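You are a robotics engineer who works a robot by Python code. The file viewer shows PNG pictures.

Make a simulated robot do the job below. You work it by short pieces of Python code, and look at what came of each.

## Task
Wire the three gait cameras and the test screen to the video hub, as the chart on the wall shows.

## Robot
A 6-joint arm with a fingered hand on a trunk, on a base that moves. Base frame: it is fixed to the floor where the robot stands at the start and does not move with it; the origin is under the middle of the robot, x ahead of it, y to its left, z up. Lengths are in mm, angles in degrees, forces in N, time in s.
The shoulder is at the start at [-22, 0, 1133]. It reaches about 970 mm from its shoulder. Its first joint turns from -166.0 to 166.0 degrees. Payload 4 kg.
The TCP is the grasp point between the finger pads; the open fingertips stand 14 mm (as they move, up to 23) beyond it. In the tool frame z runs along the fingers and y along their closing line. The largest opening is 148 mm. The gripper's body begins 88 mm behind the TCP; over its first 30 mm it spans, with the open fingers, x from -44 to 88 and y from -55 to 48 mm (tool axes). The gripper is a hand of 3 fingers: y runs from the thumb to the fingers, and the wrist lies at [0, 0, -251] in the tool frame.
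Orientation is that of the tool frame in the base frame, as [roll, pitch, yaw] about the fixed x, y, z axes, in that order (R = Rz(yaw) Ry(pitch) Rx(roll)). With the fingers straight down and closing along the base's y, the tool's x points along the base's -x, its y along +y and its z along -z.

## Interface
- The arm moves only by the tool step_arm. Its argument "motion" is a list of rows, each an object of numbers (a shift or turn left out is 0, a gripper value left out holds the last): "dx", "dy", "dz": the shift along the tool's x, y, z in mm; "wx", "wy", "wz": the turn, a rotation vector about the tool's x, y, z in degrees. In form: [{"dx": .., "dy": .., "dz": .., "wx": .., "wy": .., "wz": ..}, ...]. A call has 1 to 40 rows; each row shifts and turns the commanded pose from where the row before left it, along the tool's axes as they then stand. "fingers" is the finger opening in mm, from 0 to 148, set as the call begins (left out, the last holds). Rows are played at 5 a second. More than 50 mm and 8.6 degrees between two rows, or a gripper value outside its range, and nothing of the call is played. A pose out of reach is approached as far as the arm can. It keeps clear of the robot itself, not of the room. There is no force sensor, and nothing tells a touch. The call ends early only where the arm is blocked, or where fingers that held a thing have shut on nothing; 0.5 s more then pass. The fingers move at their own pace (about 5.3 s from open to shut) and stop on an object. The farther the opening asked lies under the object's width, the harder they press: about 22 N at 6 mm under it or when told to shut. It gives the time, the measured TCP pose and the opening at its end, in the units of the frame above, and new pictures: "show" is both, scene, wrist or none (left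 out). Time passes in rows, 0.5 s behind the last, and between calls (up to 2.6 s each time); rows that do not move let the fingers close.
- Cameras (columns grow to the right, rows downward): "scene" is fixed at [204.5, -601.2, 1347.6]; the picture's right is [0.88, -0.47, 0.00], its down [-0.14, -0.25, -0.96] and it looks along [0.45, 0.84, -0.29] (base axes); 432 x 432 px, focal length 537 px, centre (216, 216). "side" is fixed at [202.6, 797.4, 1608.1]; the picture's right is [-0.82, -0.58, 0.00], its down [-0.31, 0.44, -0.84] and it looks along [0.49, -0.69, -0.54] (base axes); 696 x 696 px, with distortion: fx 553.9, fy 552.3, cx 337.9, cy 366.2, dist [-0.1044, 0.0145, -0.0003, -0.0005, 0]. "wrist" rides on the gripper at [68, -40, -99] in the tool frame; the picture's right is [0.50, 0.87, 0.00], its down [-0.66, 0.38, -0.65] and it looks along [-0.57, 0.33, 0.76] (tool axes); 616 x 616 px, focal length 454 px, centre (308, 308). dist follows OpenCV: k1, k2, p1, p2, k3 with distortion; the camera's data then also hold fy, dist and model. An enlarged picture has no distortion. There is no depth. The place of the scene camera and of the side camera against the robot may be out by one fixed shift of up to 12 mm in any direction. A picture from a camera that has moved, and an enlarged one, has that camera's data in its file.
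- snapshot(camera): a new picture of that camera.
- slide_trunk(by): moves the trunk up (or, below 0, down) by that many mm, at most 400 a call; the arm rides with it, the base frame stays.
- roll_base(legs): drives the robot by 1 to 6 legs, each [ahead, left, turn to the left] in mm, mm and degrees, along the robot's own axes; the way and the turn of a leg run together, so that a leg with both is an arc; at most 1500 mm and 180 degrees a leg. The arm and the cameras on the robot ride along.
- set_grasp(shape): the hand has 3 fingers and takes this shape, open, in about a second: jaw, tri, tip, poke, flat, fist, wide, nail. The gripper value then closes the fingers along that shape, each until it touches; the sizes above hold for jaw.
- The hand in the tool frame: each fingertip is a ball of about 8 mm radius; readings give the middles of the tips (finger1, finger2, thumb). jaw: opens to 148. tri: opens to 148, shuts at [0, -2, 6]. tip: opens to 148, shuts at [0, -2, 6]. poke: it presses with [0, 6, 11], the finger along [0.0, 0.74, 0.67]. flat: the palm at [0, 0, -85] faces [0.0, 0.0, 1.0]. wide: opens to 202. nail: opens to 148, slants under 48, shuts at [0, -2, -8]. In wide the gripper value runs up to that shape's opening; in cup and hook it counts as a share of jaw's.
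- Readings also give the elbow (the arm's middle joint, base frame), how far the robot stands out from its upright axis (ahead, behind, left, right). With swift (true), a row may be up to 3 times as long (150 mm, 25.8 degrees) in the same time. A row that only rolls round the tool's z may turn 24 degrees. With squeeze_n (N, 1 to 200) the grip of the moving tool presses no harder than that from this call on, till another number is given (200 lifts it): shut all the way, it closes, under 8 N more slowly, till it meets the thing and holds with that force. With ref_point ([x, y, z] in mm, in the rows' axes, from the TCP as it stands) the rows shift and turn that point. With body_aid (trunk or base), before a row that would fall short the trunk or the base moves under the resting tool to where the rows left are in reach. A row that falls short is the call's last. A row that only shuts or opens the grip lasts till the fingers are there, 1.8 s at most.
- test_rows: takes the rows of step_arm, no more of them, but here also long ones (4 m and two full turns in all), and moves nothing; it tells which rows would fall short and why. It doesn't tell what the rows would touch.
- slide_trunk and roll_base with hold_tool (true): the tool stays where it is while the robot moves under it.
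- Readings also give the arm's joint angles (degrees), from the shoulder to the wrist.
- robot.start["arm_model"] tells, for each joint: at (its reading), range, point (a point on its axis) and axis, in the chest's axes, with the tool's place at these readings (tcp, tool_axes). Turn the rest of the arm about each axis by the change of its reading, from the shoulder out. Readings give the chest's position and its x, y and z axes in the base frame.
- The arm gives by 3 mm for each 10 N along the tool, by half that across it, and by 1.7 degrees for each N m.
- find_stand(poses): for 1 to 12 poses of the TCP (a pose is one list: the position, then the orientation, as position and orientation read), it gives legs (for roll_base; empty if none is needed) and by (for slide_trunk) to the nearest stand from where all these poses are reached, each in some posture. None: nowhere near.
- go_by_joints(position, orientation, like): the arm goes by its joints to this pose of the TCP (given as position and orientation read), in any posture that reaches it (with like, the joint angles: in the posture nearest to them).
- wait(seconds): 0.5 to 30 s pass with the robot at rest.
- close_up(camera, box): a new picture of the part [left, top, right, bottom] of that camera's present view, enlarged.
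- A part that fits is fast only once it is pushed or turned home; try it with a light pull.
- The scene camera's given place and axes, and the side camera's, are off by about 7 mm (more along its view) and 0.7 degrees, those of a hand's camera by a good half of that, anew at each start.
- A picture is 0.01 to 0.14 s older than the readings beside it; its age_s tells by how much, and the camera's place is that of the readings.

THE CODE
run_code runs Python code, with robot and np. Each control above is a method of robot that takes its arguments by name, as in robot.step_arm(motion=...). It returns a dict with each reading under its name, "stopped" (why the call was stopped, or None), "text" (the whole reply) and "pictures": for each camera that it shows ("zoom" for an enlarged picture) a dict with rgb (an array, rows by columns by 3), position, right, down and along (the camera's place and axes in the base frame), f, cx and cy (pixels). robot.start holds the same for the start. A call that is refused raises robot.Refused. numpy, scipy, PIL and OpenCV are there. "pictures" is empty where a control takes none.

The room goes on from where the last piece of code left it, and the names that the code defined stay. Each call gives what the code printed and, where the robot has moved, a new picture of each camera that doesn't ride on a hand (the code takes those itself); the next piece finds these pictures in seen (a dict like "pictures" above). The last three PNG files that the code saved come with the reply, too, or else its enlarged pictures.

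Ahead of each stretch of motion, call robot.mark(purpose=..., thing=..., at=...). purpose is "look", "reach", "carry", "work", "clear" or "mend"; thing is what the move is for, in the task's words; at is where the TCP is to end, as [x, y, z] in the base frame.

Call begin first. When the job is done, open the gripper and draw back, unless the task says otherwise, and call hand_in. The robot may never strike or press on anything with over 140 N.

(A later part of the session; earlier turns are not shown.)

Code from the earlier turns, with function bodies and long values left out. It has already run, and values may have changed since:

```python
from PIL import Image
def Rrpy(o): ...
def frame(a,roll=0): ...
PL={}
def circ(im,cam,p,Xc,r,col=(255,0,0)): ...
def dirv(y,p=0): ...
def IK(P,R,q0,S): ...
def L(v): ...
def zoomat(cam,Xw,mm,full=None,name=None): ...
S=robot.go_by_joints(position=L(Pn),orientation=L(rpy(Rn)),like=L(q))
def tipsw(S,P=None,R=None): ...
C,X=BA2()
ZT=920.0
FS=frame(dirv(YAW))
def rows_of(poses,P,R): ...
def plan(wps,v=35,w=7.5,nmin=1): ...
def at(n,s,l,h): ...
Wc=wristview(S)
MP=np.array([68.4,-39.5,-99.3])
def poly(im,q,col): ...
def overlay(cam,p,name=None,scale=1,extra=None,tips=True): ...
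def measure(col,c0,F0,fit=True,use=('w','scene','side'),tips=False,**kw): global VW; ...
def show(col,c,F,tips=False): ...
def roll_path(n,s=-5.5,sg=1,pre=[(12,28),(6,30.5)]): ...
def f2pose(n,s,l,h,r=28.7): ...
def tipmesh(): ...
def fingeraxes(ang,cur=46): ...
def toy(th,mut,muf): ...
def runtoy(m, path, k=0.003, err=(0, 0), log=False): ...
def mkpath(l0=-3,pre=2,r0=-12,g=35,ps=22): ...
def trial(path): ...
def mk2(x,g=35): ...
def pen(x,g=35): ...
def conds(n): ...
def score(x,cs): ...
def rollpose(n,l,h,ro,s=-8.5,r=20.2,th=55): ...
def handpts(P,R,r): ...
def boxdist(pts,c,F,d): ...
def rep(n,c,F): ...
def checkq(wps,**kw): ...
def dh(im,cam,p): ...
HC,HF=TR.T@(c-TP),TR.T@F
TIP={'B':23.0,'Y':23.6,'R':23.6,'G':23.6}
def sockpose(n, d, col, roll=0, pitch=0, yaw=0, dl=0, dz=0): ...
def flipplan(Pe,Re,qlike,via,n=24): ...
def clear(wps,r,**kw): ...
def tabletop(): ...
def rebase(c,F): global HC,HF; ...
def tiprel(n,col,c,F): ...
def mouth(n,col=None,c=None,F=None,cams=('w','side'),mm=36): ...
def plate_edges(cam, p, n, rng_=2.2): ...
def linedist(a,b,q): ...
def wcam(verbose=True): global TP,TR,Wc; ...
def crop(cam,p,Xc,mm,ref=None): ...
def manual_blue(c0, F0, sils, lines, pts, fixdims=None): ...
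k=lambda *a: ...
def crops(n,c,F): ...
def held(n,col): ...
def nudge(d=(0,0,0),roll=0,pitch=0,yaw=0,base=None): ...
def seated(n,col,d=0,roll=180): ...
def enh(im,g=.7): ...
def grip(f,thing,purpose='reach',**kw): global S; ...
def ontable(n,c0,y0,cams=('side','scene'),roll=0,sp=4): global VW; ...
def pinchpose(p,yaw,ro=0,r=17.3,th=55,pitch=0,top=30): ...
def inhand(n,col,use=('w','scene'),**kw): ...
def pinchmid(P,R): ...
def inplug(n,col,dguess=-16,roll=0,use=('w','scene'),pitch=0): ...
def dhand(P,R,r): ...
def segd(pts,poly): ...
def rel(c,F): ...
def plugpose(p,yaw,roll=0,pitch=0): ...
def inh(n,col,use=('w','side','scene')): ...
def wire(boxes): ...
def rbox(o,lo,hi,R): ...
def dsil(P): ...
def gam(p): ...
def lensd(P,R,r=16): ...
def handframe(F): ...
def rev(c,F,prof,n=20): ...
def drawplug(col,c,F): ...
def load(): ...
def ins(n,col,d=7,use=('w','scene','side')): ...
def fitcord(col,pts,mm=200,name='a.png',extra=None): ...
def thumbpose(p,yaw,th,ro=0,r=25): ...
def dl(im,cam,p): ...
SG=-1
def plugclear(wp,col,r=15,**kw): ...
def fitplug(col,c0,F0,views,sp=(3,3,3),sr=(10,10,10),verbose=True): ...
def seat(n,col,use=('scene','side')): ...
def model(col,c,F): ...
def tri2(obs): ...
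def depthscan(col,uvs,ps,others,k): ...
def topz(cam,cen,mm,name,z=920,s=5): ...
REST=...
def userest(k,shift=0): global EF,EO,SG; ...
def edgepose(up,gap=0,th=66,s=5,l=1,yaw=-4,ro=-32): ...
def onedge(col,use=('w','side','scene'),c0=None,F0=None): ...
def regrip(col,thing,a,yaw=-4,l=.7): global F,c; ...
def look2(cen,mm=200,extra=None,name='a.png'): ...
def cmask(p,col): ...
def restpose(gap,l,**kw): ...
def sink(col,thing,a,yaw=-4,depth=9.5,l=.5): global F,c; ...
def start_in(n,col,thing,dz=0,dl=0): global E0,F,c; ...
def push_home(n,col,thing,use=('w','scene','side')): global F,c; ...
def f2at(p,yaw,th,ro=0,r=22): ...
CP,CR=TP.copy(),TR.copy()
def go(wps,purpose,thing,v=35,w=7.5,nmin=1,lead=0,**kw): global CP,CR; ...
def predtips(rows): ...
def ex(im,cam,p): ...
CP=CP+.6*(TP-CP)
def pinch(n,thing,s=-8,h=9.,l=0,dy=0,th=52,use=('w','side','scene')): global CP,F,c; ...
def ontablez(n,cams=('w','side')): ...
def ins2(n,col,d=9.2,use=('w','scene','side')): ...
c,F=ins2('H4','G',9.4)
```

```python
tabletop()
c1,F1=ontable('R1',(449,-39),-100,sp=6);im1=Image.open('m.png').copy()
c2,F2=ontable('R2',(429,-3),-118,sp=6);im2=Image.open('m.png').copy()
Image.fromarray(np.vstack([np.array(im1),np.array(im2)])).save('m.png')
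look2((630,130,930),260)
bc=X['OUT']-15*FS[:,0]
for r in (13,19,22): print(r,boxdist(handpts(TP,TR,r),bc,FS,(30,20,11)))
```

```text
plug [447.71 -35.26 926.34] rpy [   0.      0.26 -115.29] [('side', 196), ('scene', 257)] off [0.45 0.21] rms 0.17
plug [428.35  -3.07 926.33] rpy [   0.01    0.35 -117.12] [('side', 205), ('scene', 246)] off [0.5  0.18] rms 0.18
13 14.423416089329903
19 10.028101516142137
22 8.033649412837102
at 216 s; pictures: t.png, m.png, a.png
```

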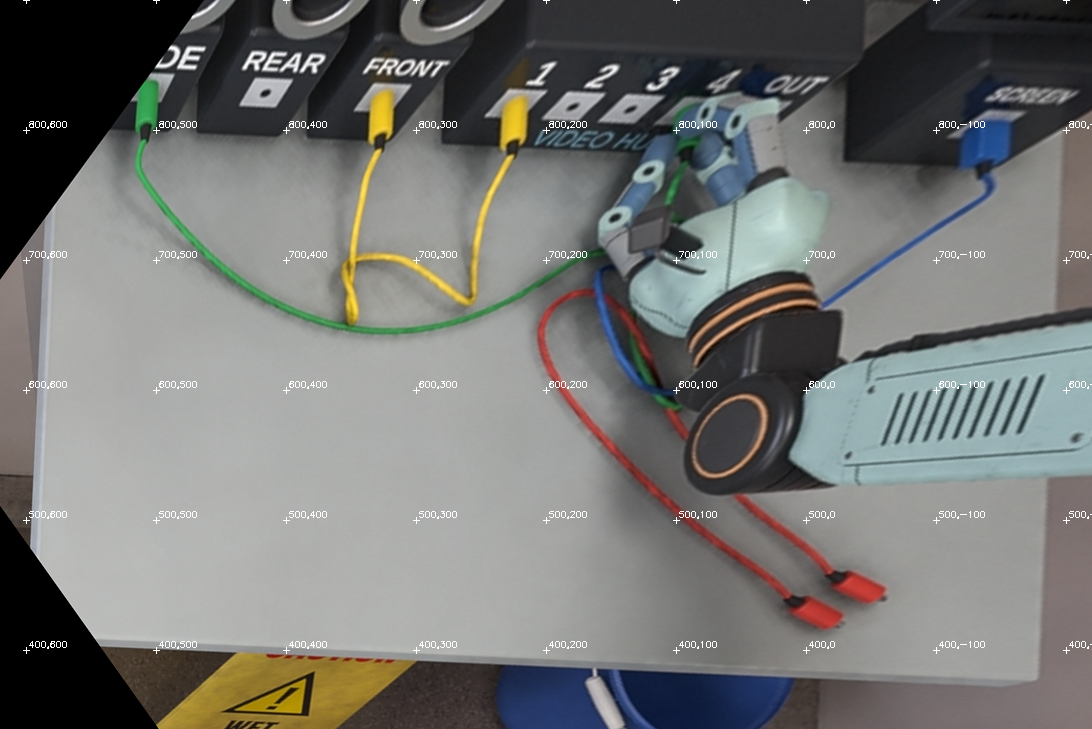

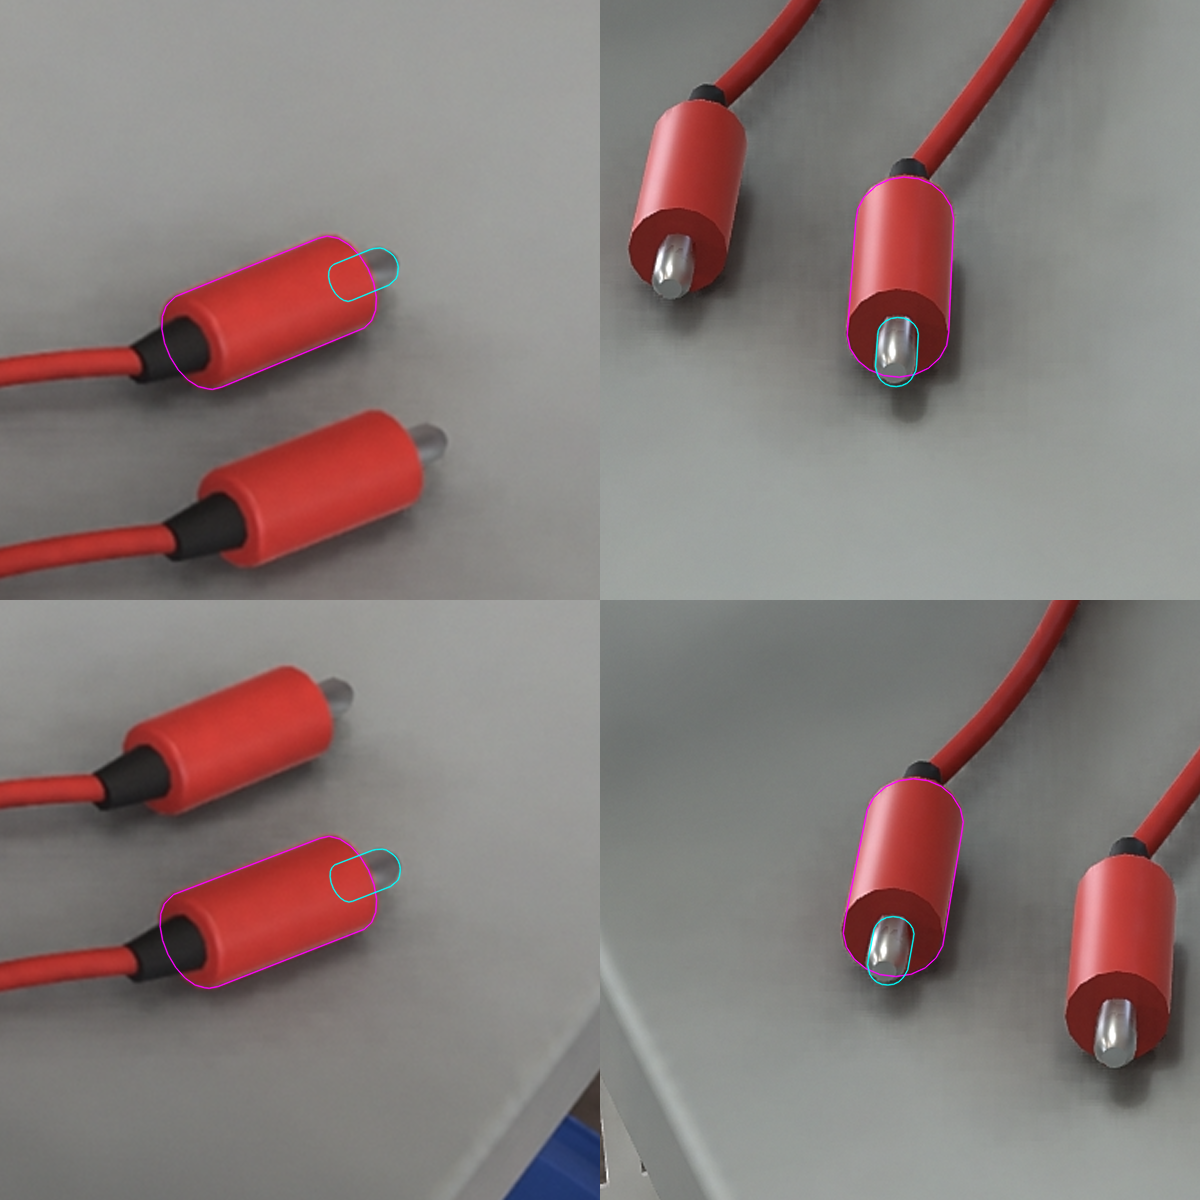

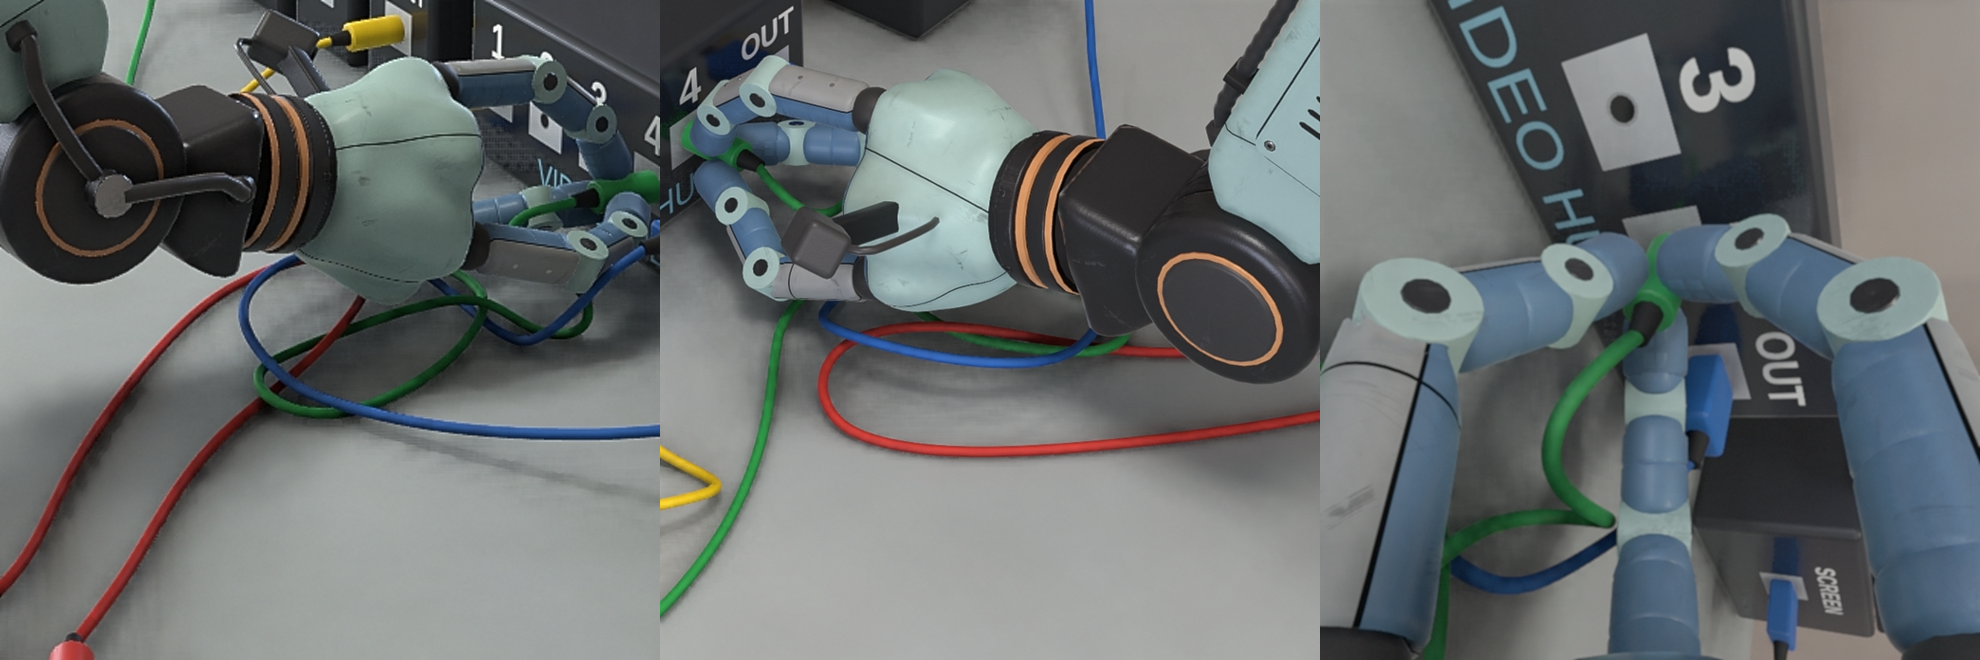

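```python
yw=PL['R2'][1]
wp=[nudge((-3,2,8)),nudge((-18,4,45),0,4,0),pinchpose((640,30,1015),-50,r=16.5,th=64),pinchpose(at('R2',-10,8,55),yw+9,ro=4,r=16.5,th=51),pinchpose(at('R2',-8,0,19),yw,ro=5,r=16.5,th=48)]
checkq(wp,v=30,w=7);clear(wp,18,v=30,w=7);print(robot.test_rows(motion=plan(wp,30,7)[1])['text'])
o=plan(wp,30,7)[0];print([round(boxdist(handpts(P,R,19),bc,FS,(30,20,11))) for P,R in o]);print([round(handpts(P,R,19)[:,2].min()-ZT) for P,R in o]);print([np.round(P+R@[0,0,-251]).tolist() for P,R in o[::3]])
userest('tabF',0);P,R=edgepose(-6.5);print(P,P+R@[0,0,-251],P+R@MP,IK(P,R,[0,30,0,100,90,-70,0],S))
```

```text
n 24 q end [  1.  33. 110. 129. -64.  35.] min [ -4.  26. 105. -10. -65.  24.] max [  7.  45. 116. 129. -41.  55.] min|J6| 41.0
min finger height, finger-panel, cam height, cam-panel, wrist height [ 17.09  18.13  95.72 122.18 107.85]
every row is in reach
fingertips at the last pose, as now bent (base frame): [[427.0, -6.0, 955.0], [422.0, 8.0, 941.0], [439.0, -1.0, 944.0]]
[13, 20, 42, 49, 53, 60, 66, 70, 78, 88, 99, 110, 124, 141, 162, 182, 201, 219, 236, 249, 259, 262, 260, 259]
[26, 43, 68, 73, 77, 81, 84, 87, 89, 91, 93, 94, 93, 91, 89, 86, 82, 77, 71, 64, 56, 40, 22, 17]
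[[511.0, 130.0, 1028.0], [492.0, 138.0, 1097.0], [476.0, 163.0, 1115.0], [484.0, 192.0, 1126.0], [495.0, 210.0, 1140.0], [485.0, 217.0, 1149.0], [478.0, 208.0, 1149.0], [495.0, 184.0, 1134.0]]
[382.47  -3.4  929.51] [ 322.66  224.48 1016.09] [ 398.09   71.67 1030.61] (array([ -6.85,  39.33,   0.  , 139.88,  80.01, -71.64, 100.84]), np.float64(6.075150067297343e-05))
at 216 s; pictures: scene, side
```

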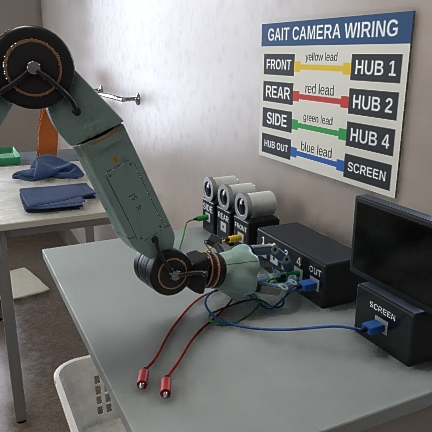

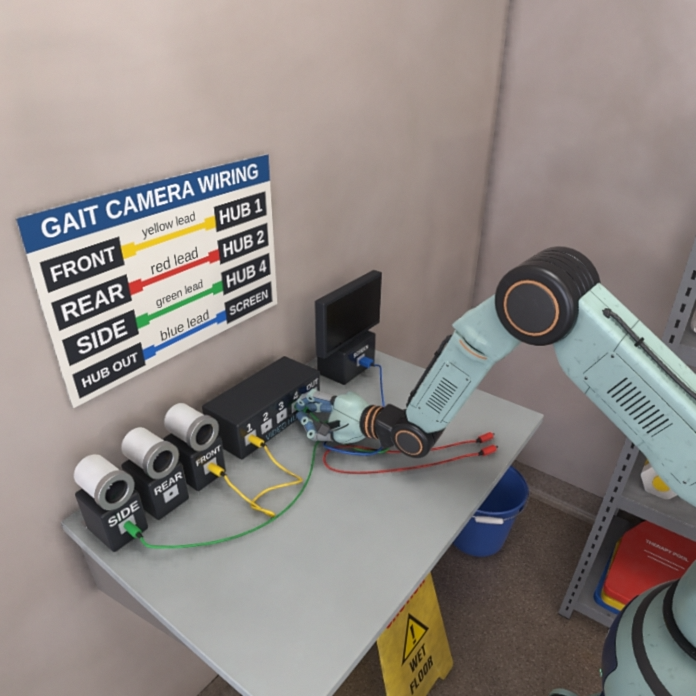

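```python
wp[0]=nudge((-2,3,8));wp[1]=nudge((-18,9,45),0,4,0)
rows=plan(wp,30,7)[1]+rows_of([edgepose(3),edgepose(-6.5)],*wp[-1]);t=robot.test_rows(motion=rows)['text'];print(t)
go(wp,'reach','red lead plug',v=30,w=7,lead=3,fingers=26)
wcam();c,F=ontable('R2',PL['R2'][0],PL['R2'][1],cams=('w','side','scene'));rel(c,F);tabletop()
```

```text
every row is in reach
fingertips at the last pose, as now bent (base frame): [[380.0, -12.0, 938.0], [377.0, -7.0, 918.0], [394.0, -6.0, 930.0]]
t 222.0 stop None pos [432.3   2.9 949.7] err [ 1.57 -0.61  0.59] [ 0.01  0.04 -0.25] gap 26.9 tips [[17.9, 10.4, 5.8], [-18.3, 11.2, 6.0], [0.0, -21.5, 5.6]] q [1.5, 32.7, 0.0, 109.7, 129.6, -63.9, 34.9]
holes [] edges [] d [-0.   -0.29  0.12 -0.03 -0.    0.03] maxres 0.5 true-cmd [ 1.57 -0.32  0.72] [-0.03  0.02 -0.18]
plug [428.25  -2.94 927.03] rpy [   0.02    1.52 -116.95] [('w', 122), ('side', 132), ('scene', 221)] off [0.29 0.31 0.22] rms 0.28
tips on plug [array([ 9.9, -0.3, 34.5]), array([-10. , -16.9,   9.3]), array([-10.5,  20.4,  12.4])] h [41.3, 16.6, 19.8] r [20.7 21.5 21.5]
at 222 s; pictures: scene, side, m.png, t.png
```

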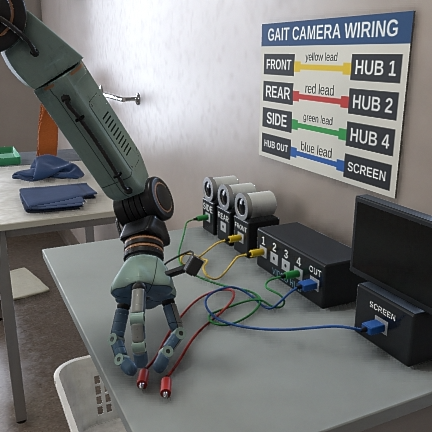

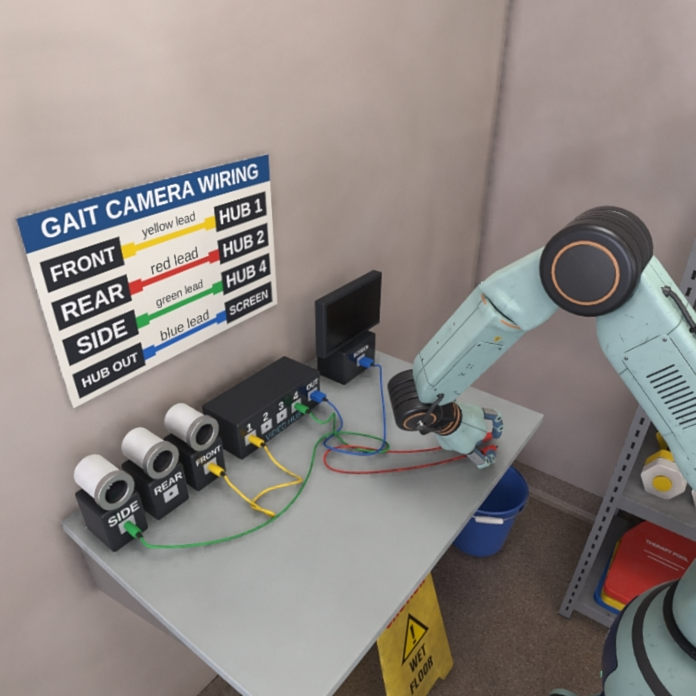

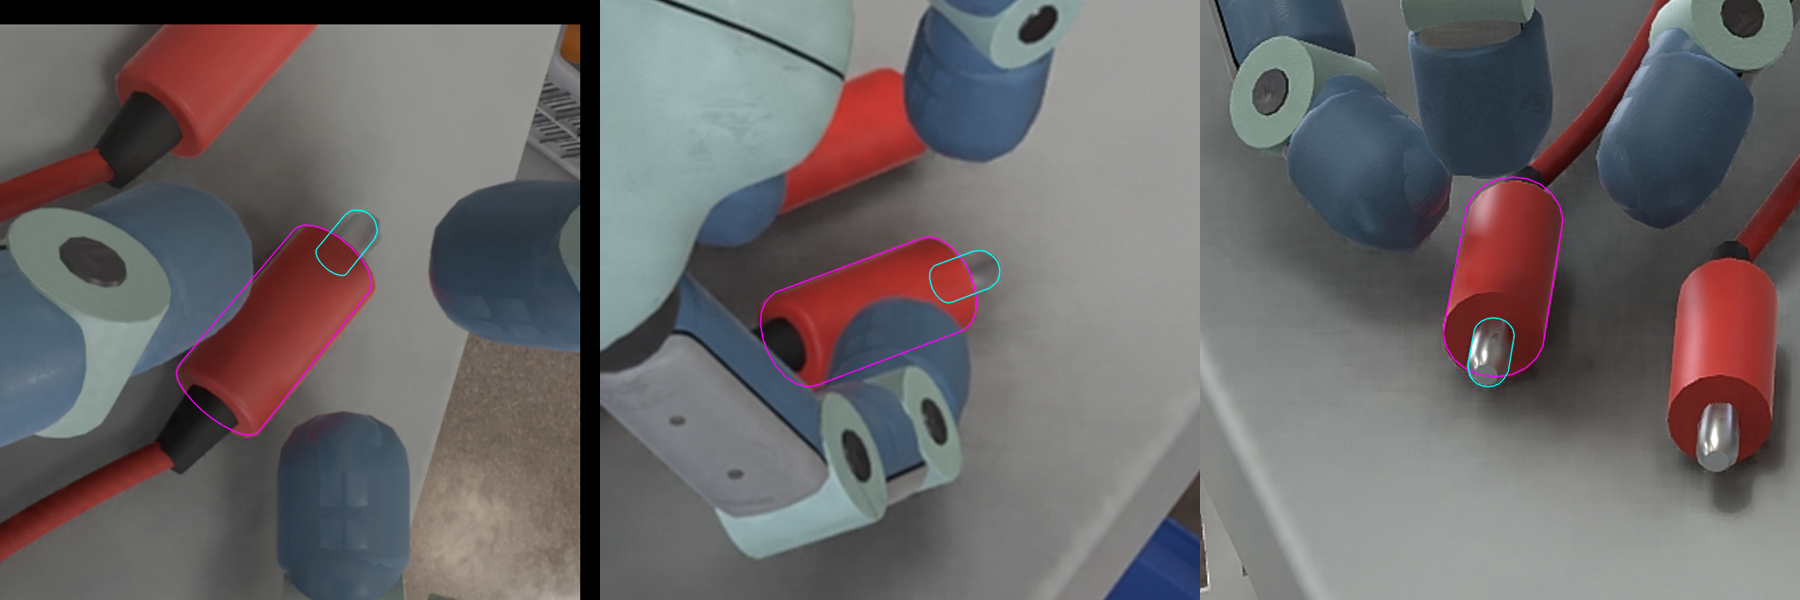

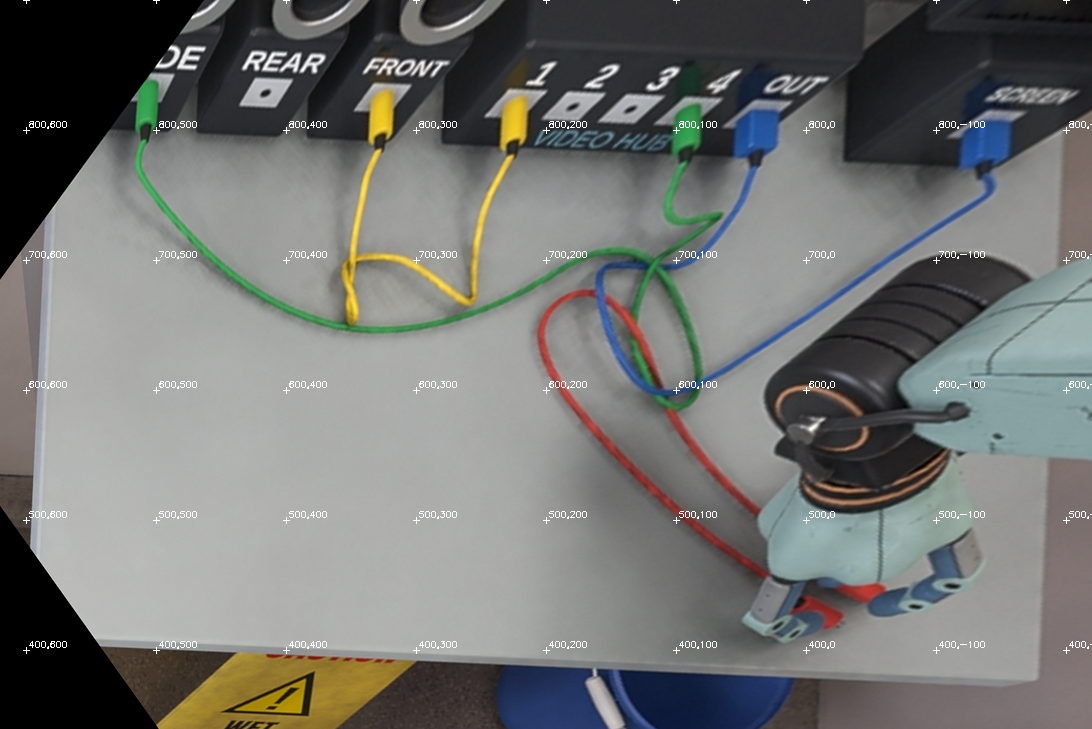

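```python
def pinch(n,thing,s=-8,h=9.,l=0,dy=0,th=52,ro=0,use=('w','side','scene'),**kw):
    global CP,c,F
    CP=CP+.8*(TP-CP);yw=PL[n][1]
    go([pinchpose(at(n,s,l,h),yw+dy,ro=ro,r=16.5,th=th)],'reach',thing,v=6,w=5,**kw)
    wcam();c,F=ontable(n,PL[n][0],yw,cams=use);rel(c,F)
    t_=np.array([F.T@(t-c) for t in tipsw(S,TP,TR)])
    if abs(t_[1,0]-t_[2,0])<4 and -11<t_[1:,0].mean()<-5 and t_[1:,2].mean()<3.6:
        grip(12,thing,squeeze_n=4.5)
        c,F=measure(n[0],c,F,use=use,sp=(2,2,1),sr=(.3,5,5),tips=True);rel(c,F);rebase(c,handframe(F));return True
print(pinch('R2','red lead plug',s=-7.5,l=-.5,h=9.2,ro=1,th=51,use=('w','scene'),fingers=22.5))
```

```text
t 222.8 stop None pos [429.    3.  939.5] err [-1.81 -0.58  0.11] [ 0.16  0.05 -0.21] gap 22.3 tips [[13.5, 7.9, 3.8], [-12.3, 7.4, 3.7], [-0.1, -17.2, 4.8]] q [1.2, 36.3, 0.0, 106.9, 130.6, -67.4, 32.1]
holes [] edges [] d [ 0.37  0.31  0.44 -0.11  0.04 -0.07] maxres 1.2 true-cmd [-1.11 -0.75  0.15] [ 0.08  0.04 -0.22]
plug [428.47  -3.18 928.46] rpy [  -0.     -0.44 -116.81] [('w', 157), ('scene', 149)] off [0.08 0.33] rms 0.25
tips on plug [array([ 7. , -2. , 20.8]), array([ -7.5, -14. ,   3.2]), array([-7.6, 13.4,  1.6])] h [29.3, 11.6, 10.0] r [15.6 14.4 17.2]
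t 224.2 stop None pos [429.2   2.7 939.1] err [-1.61 -0.88 -0.29] [-0.05  0.07 -0.18] gap 14.5 tips [[10.5, 5.9, 4.0], [-12.5, 8.2, 6.3], [-0.9, -14.5, 6.2]] q [1.2, 36.3, 0.0, 106.9, 130.5, -67.4, 32.2]
holes [] edges [] d [ 0.24  0.32  0.4  -0.02  0.08 -0.01] maxres 0.9 true-cmd [-1.07 -1.09 -0.19] [-0.03  0.04 -0.2 ]
plug [427.24  -4.49 928.45] rpy [  -0.16    6.45 -117.29] [('w', 85), ('scene', 173)] off [-0.19  0.35] rms 0.25
tips on plug [array([ 1.3, -1. , 17.9]), array([ -6.8, -14.2,   0.5]), array([-7.7, 11.3, -0. ])] h [26.0, 9.8, 9.3] r [12.  14.9 14.5]
True
at 224 s; pictures: scene, side, m.png
```

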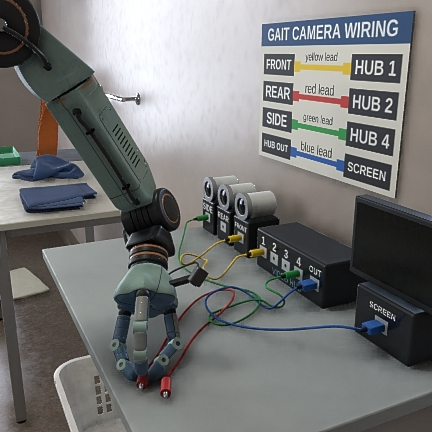

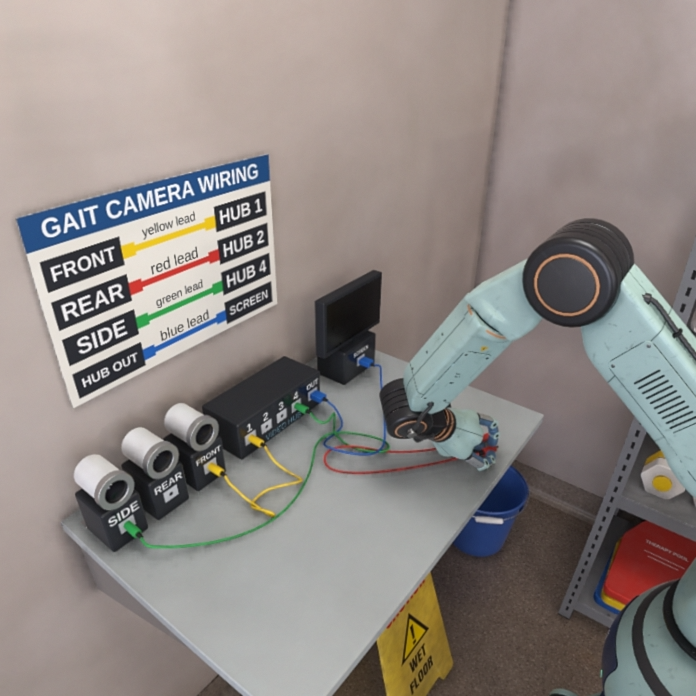

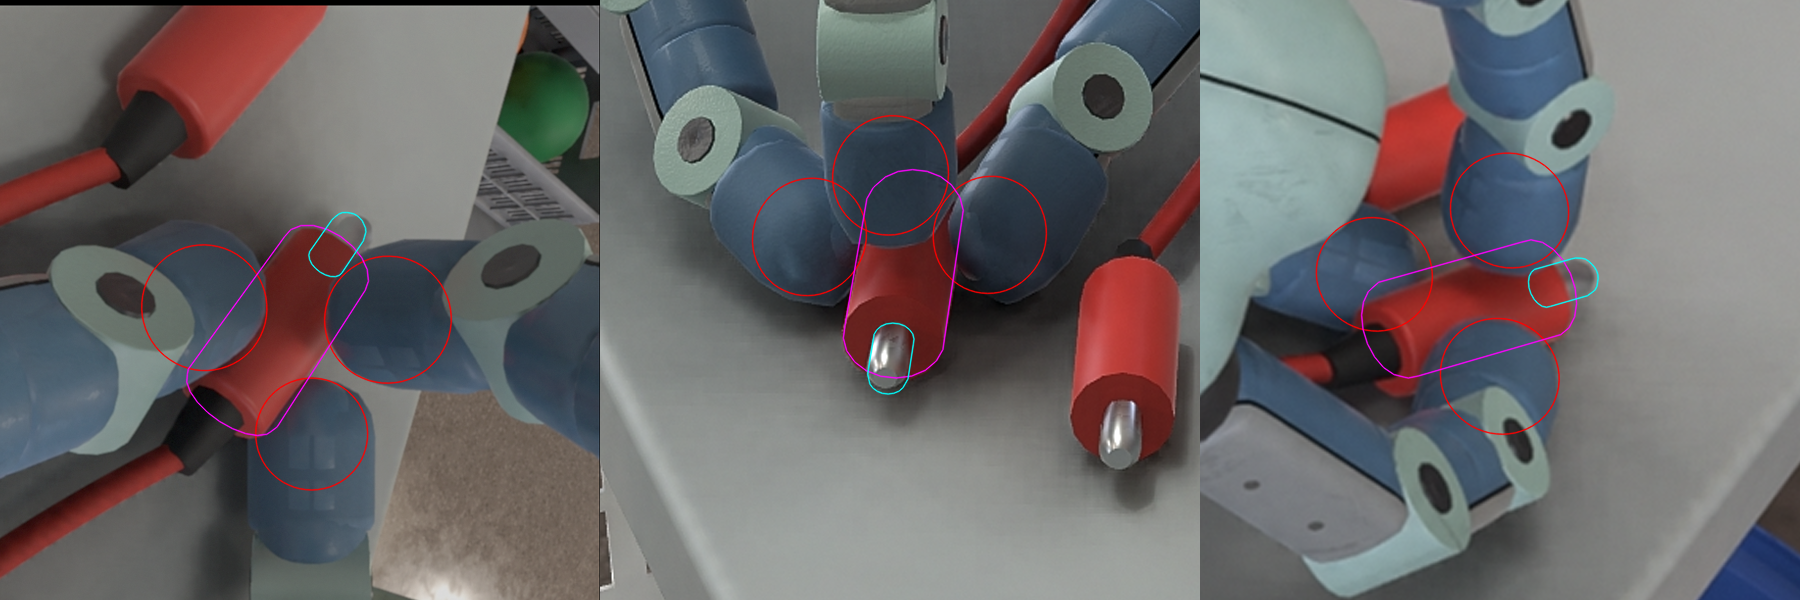

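```python
c,F=measure('R',np.array([428.3,-3.2,927.]),frame(dirv(-117),0),use=('w','side','scene'),sp=(1,1,.05),sr=(.3,.3,3),tips=True);rel(c,F);rebase(c,handframe(F))
userest('tabF',-6)
def ex(im,cam,p):
    for s in range(-40,100,10): circ(im,cam,p,EO+s*EF[:,0],.7)
look2((400,-10,920),130,ex)
p=zoomat('wrist',EO+25*EF[:,0],60,Wc);overlay('w',p,'t.png',1,ex,False)
```

```text
holes [] edges [] d [ 0.24  0.32  0.4  -0.02  0.08 -0.01] maxres 0.9 true-cmd [-1.07 -1.09 -0.19] [-0.03  0.04 -0.2 ]
plug [427.38  -3.54 926.98] rpy [   0.02    0.83 -116.19] [('w', 43), ('scene', 168), ('side', 67)] off [0.13 0.36 0.36] rms 0.31
tips on plug [array([ 3.9, -0.7, 19.1]), array([ -6. , -13.7,   2.7]), array([-6.5, 11.7,  2.2])] h [26.0, 9.8, 9.3] r [12.  14.9 14.5]
at 224 s; pictures: m.png, a.png, t.png
```

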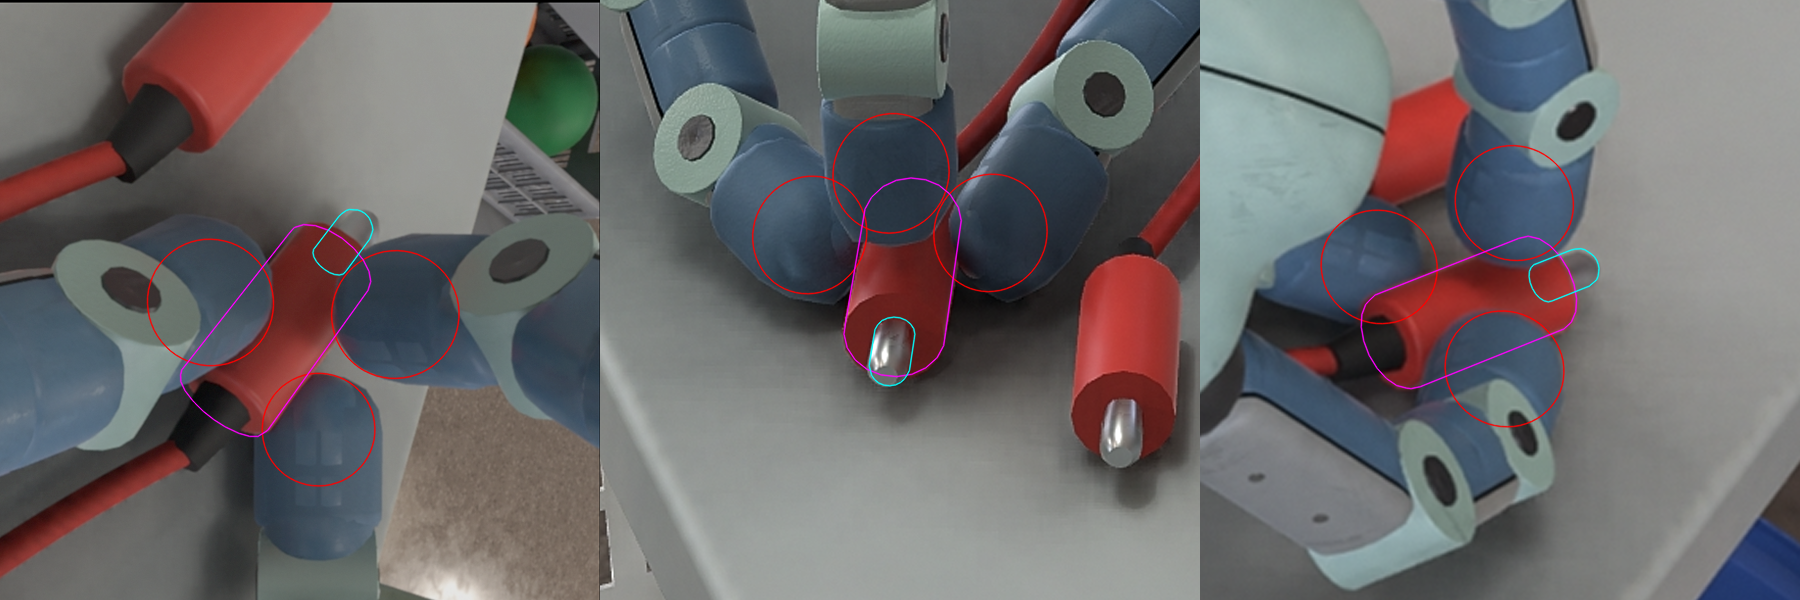

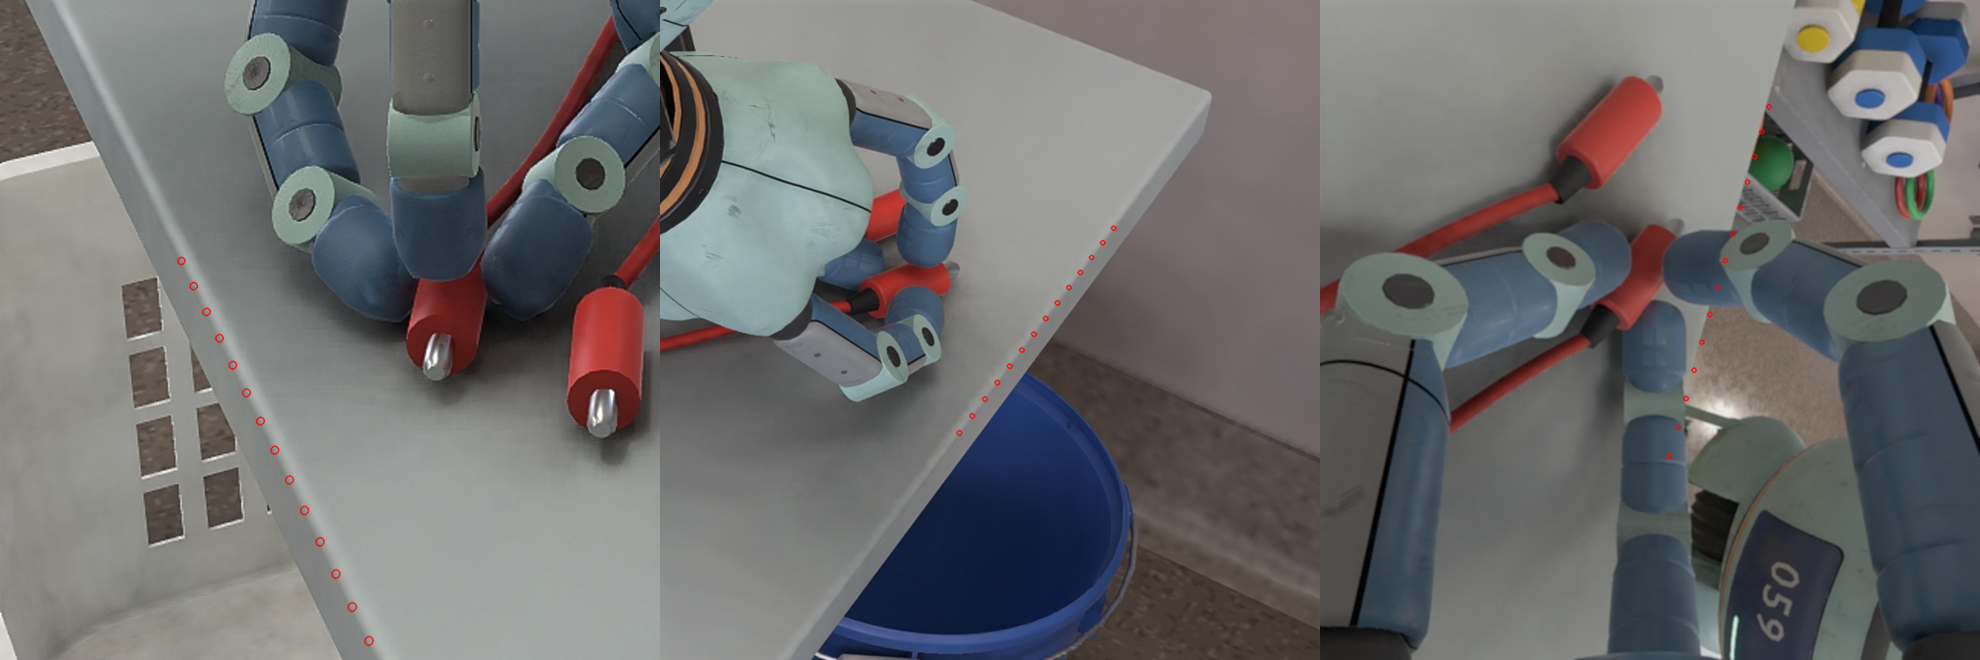

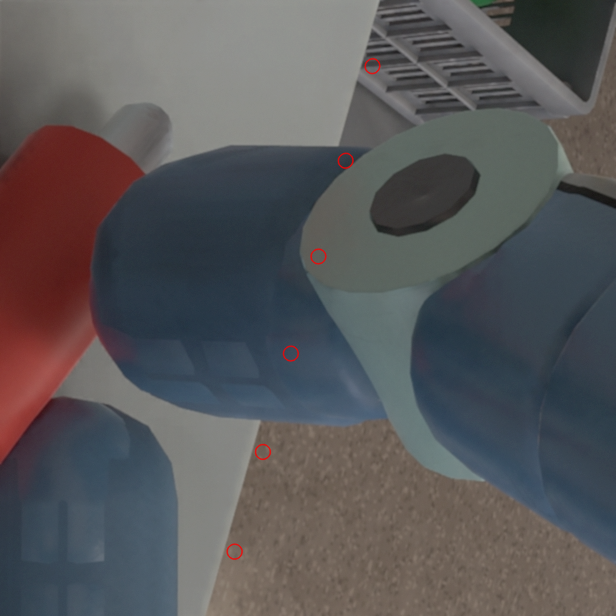

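```python
def tabclear(wp,r,**kw):
    out=[]
    for P,R in plan(wp,**kw)[0]:
        v=(handpts(P,R,r)-REST['tabF'][0])@FS;out.append(float(np.hypot(np.maximum(-v[:,0],0),np.maximum(v[:,2],0)).min().round(1)))
    print('finger-table',out)
m=pinchmid(TP,TR);a=c+F[:,0]*((m-c)@F[:,0]);ah=TR.T@(a-TP)
wp=[(CP+[-2,1,6],CR),restpose(7,-5,ro=-24,th=61,yaw=3),restpose(0,-.5,yaw=-5)]
checkq(wp,v=12,w=6.5);tabclear(wp,15,v=12,w=6.5)
go(wp,'carry','red lead plug',v=12,w=6.5)
F0=EF@Rrpy([-32*SG,0,-3*SG]);c,F,a=onedge('R',c0=EO+EF@[6,0,7]+7*F0[:,0],F0=F0)
```

```text
n 10 q end [ -8.  38. 141.  80. -72. 101.] min [ -8.  31. 107.  80. -72.  32.] max [  1.  38. 141. 131. -61. 101.] min|J6| 61.0
finger-table [12.2, 15.5, 15.0, 14.0, 12.0, 11.9, 13.4, 12.8, 12.3, 12.2]
t 226.5 stop None pos [378.3   3.5 936.9] err [-0.89  0.51  0.38] [ 0.28 -0.05 -0.14] gap 13.0 tips [[7.3, 3.1, 2.6], [-10.6, 6.8, 5.7], [-0.9, -14.5, 6.2]] q [-8.0, 37.7, 0.0, 141.6, 80.2, -71.6, 100.9]
holes [] edges [] d [-0.21 -0.28  0.29 -0.02 -0.05 -0.  ] maxres 0.5 true-cmd [-1.18  0.79  0.59] [ 0.21 -0.05 -0.12]
plug [383.79  -6.81 930.56] rpy [ 32.11  -1.33 -93.44] [('w', 16), ('scene', 186), ('side', 0)] off [0.03 0.17 0.  ] rms 0.18
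tips on plug [array([-4.1, -1. , 14.8]), array([ -7. , -12.8,   0.8]), array([-9.3, 10.4, -0.4])] h [22.8, 4.7, 15.2] r [ 7.9 12.6 14.5]
axis at pinch vs edge [ 4.72 -1.08 10.37] angles [29.94 -1.33 -0.87] tips vs edge [array([ 8.3, -9.4, 22.8]), array([  5.8, -12.6,   4.7]), array([ 3.6,  8.2, 15.2])] theta 61.6
at 227 s; pictures: scene, side, m.png
```

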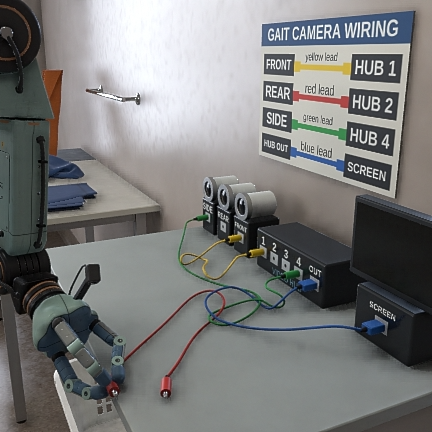

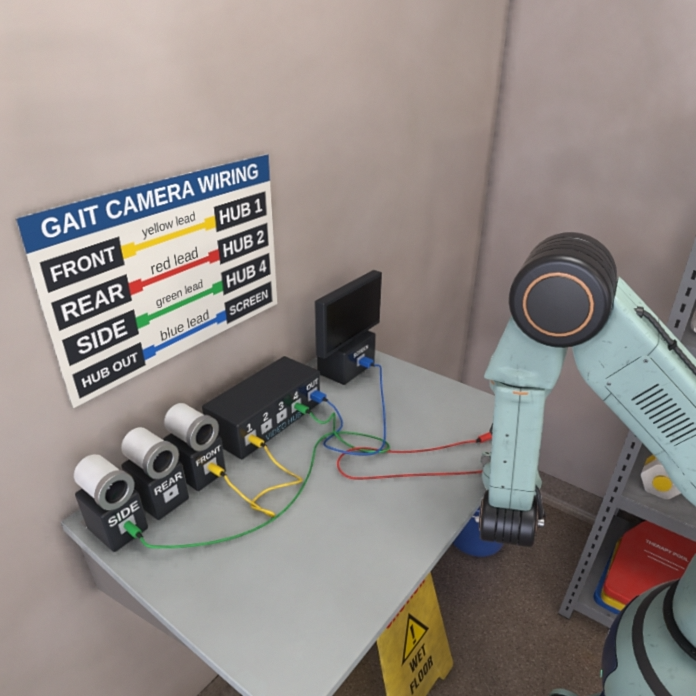

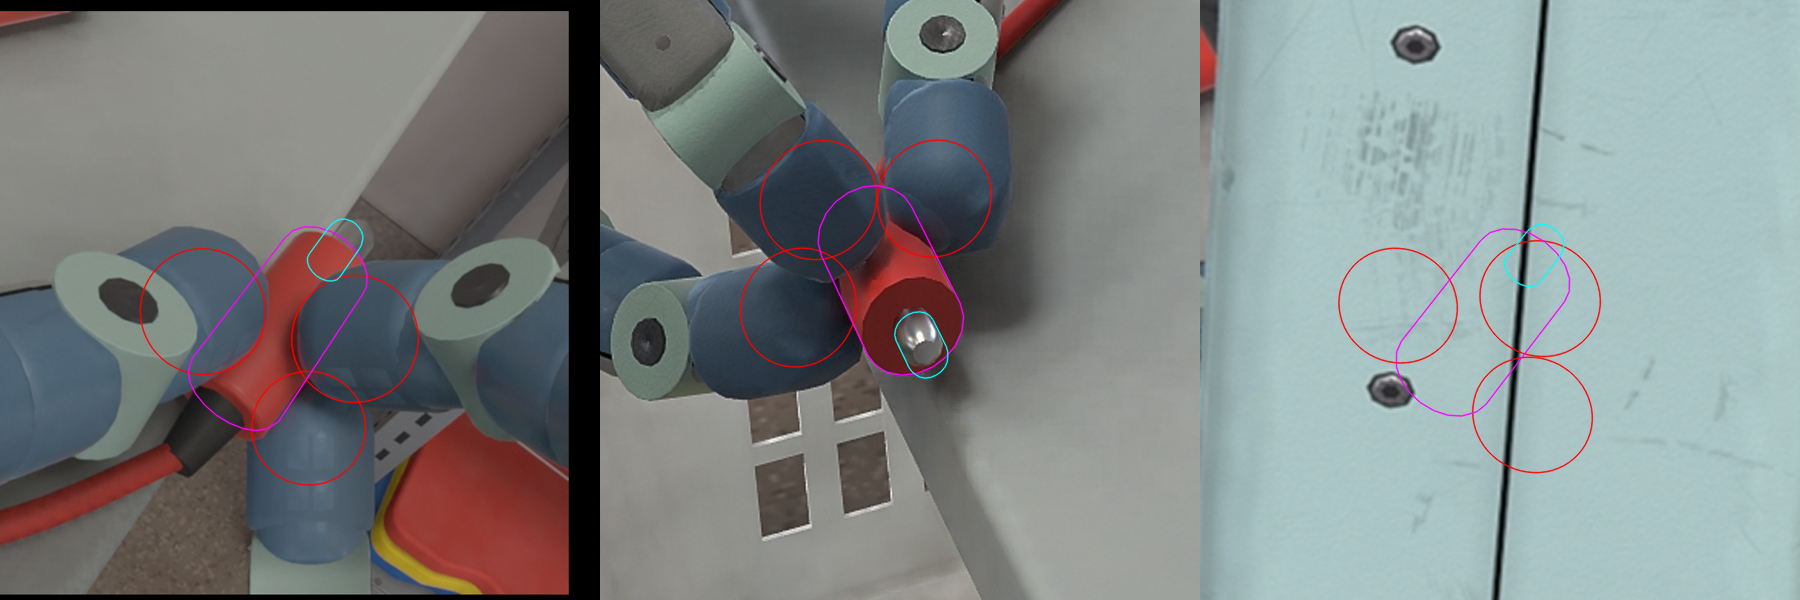

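```python
a=EO+EF@[4.7,-.9,7.8]
print(sink('R','red lead plug',a,yaw=-5,l=-.2,depth=9.2))
```

```text
t 227.8 stop None pos [383.3   3.8 930. ] err [-1.86  0.65  2.08] [ 0.17  0.09 -0.21] gap 17.6 tips [[11.3, 5.2, 3.9], [-13.4, 7.4, 5.8], [0.5, -18.7, 5.0]] q [-7.9, 39.4, 0.0, 140.1, 80.1, -71.7, 101.0]
holes [] edges [] d [ 0.   -0.   -0.68 -0.09 -0.01 -0.03] maxres 1.1 true-cmd [-1.94  0.3   1.55] [ 0.08  0.05 -0.2 ]
plug [386.8  -9.2 927.2] rpy [ 31.9   -0.62 -95.05] [('w', 89), ('scene', 199), ('side', 0)] off [-0.29  0.18  0.  ] rms 0.2
tips on plug [array([-3.1, -1.3, 13.5]), array([ -9.6, -15.3,  -6. ]), array([-13.8,  14. ,  -4.9])] h [18.3, -5.6, 9.5] r [12.4 15.3 18.7]
axis at pinch vs edge [3.44 2.41 7.07] angles [29.02 -0.62 -2.48] tips vs edge [array([11.6, -5.7, 18.3]), array([ 5.2, -8.1, -5.6]), array([ 2. , 17.1,  9.5])] theta 61.5
t 229.0 stop None pos [383.4   1.4 928.2] err [-1.76 -1.75  0.28] [-0.13  0.04 -0.22] gap 15.5 tips [[11.1, 6.5, 4.2], [-8.3, 7.1, 3.9], [-0.1, -14.1, 3.9]] q [-7.7, 39.4, 0.0, 140.0, 80.1, -71.7, 101.0]
holes [] edges [] d [ 0.29 -0.13  0.93  0.05  0.03  0.02] maxres 1.6 true-cmd [-1.48 -1.03  0.74] [-0.1   0.07 -0.22]
plug [386.95  -9.42 927.17] rpy [ 29.14  -1.31 -86.83] [('w', 75), ('scene', 136), ('side', 0)] off [0.04 0.29 0.  ] rms 0.17
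tips on plug [array([-2.5, -1.5, 12.9]), array([ -9.9, -11.7,  -1.9]), array([-10.8,  10.8,  -5.4])] h [17.2, -0.9, 8.2] r [12.9 10.9 14.1]
axis at pinch vs edge [5.06 1.04 6.93] angles [32.59 -1.31  5.74] tips vs edge [array([13.4, -6.3, 17.2]), array([ 6.6, -7.7, -0.9]), array([ 3.4, 12.9,  8.2])] theta 65.5
True
at 229 s; pictures: scene, side, m.png
```

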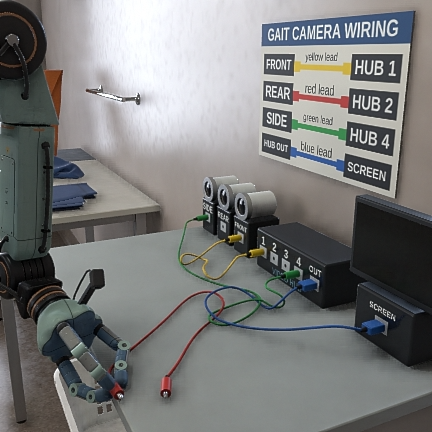

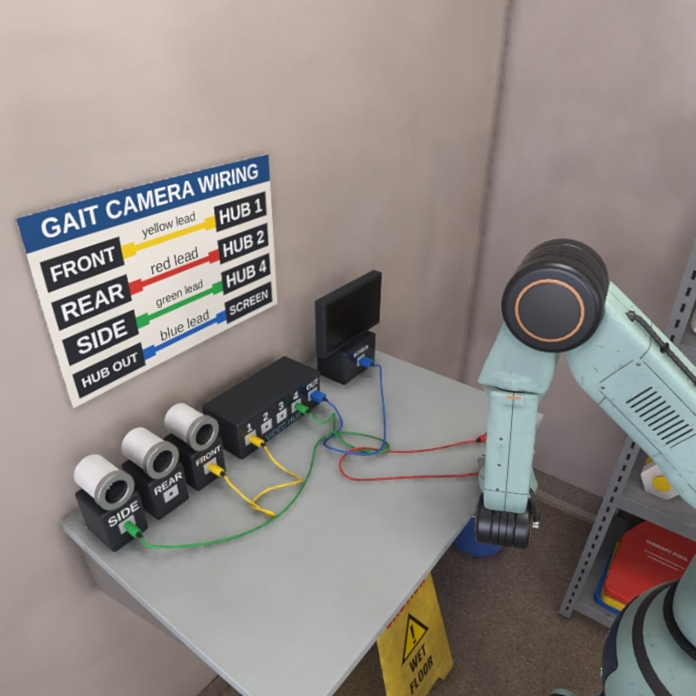

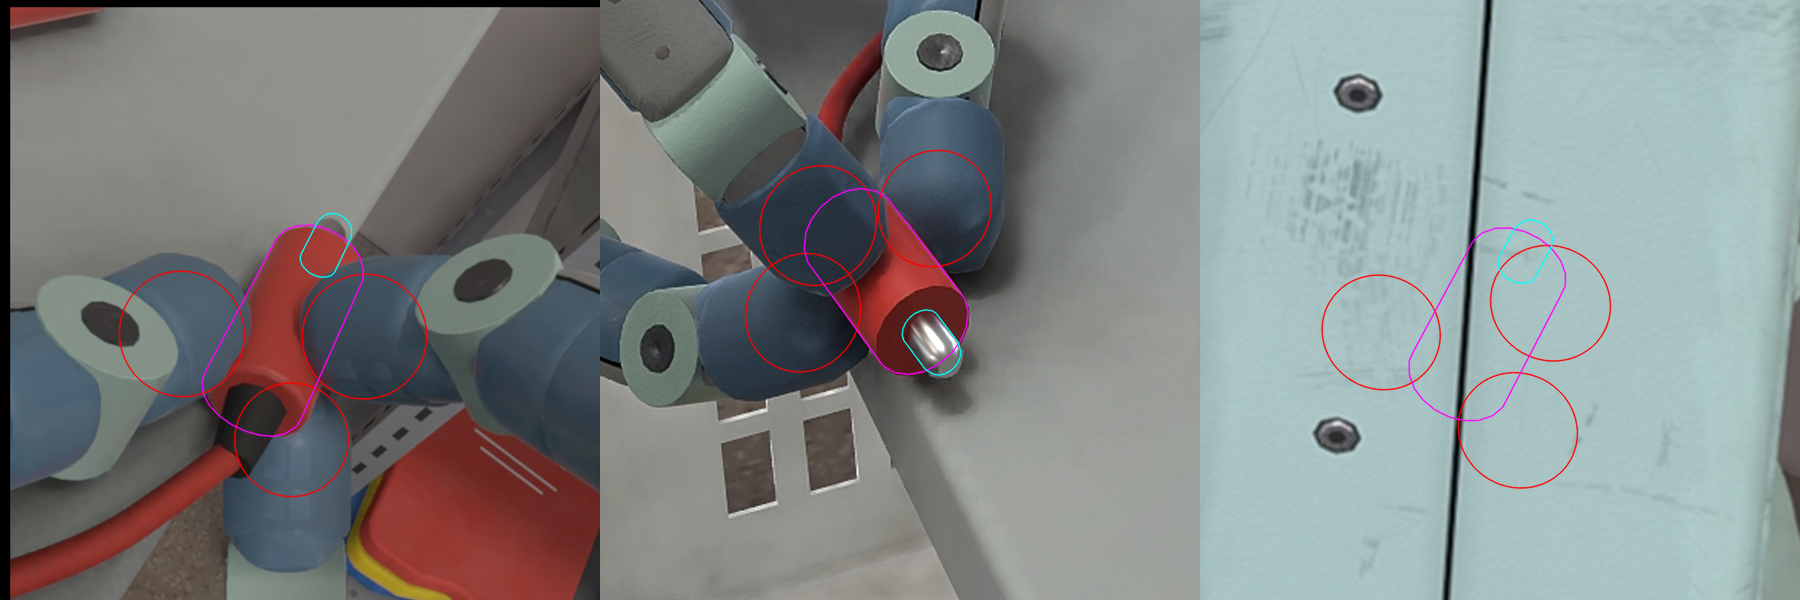

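```python
rebase(c,handframe(F));up=(EF@Rrpy([-32*SG,0,-4*SG]))[:,2]
wp=[(CP+8*up,CR),plugpose((410,25,965),-76,18)]
checkq(wp,v=14,w=6);tabclear(wp,13,v=14,w=6)
go(wp,'carry','red lead plug',v=14,w=6)
c,F=measure('R',CP+CR@HC,CR@HF,use=('w','scene'),sp=(2,2,2),sr=(.3,10,10),tips=True);F=handframe(F);rel(c,F)
```

```text
n 7 q end [-12.  29. 141.  82. -67.  76.] min [-12.  29. 140.  80. -72.  76.] max [ -8.  39. 142.  82. -67. 101.] min|J6| 67.0
finger-table [7.0, 10.0, 15.7, 22.1, 27.0, 29.5, 30.6]
t 230.8 stop None pos [407.4  38.7 964.7] err [ 1.23  1.64 -1.58] [-0.11  0.18  0.03] gap 14.4 tips [[10.2, 6.6, 4.4], [-9.0, 7.4, 3.2], [-0.1, -14.1, 3.9]] q [-12.1, 29.7, 0.0, 141.1, 82.5, -67.3, 76.2]
holes [] edges [] d [-0.15  0.03 -0.07  0.02 -0.    0.02] maxres 0.3 true-cmd [ 1.14  1.5  -1.54] [-0.07  0.2   0.04]
plug [411.79  27.42 962.14] rpy [ 17.94   5.09 -76.46] [('w', 75), ('scene', 109)] off [0.07 0.02] rms 0.13
tips on plug [array([-3.8, -1.7, 11.9]), array([-10.3, -12.1,  -3. ]), array([-11. ,  11. ,  -6.1])] h [53.3, 36.7, 40.6] r [12.1 11.7 14.1]
at 231 s; pictures: scene, side, m.png
```

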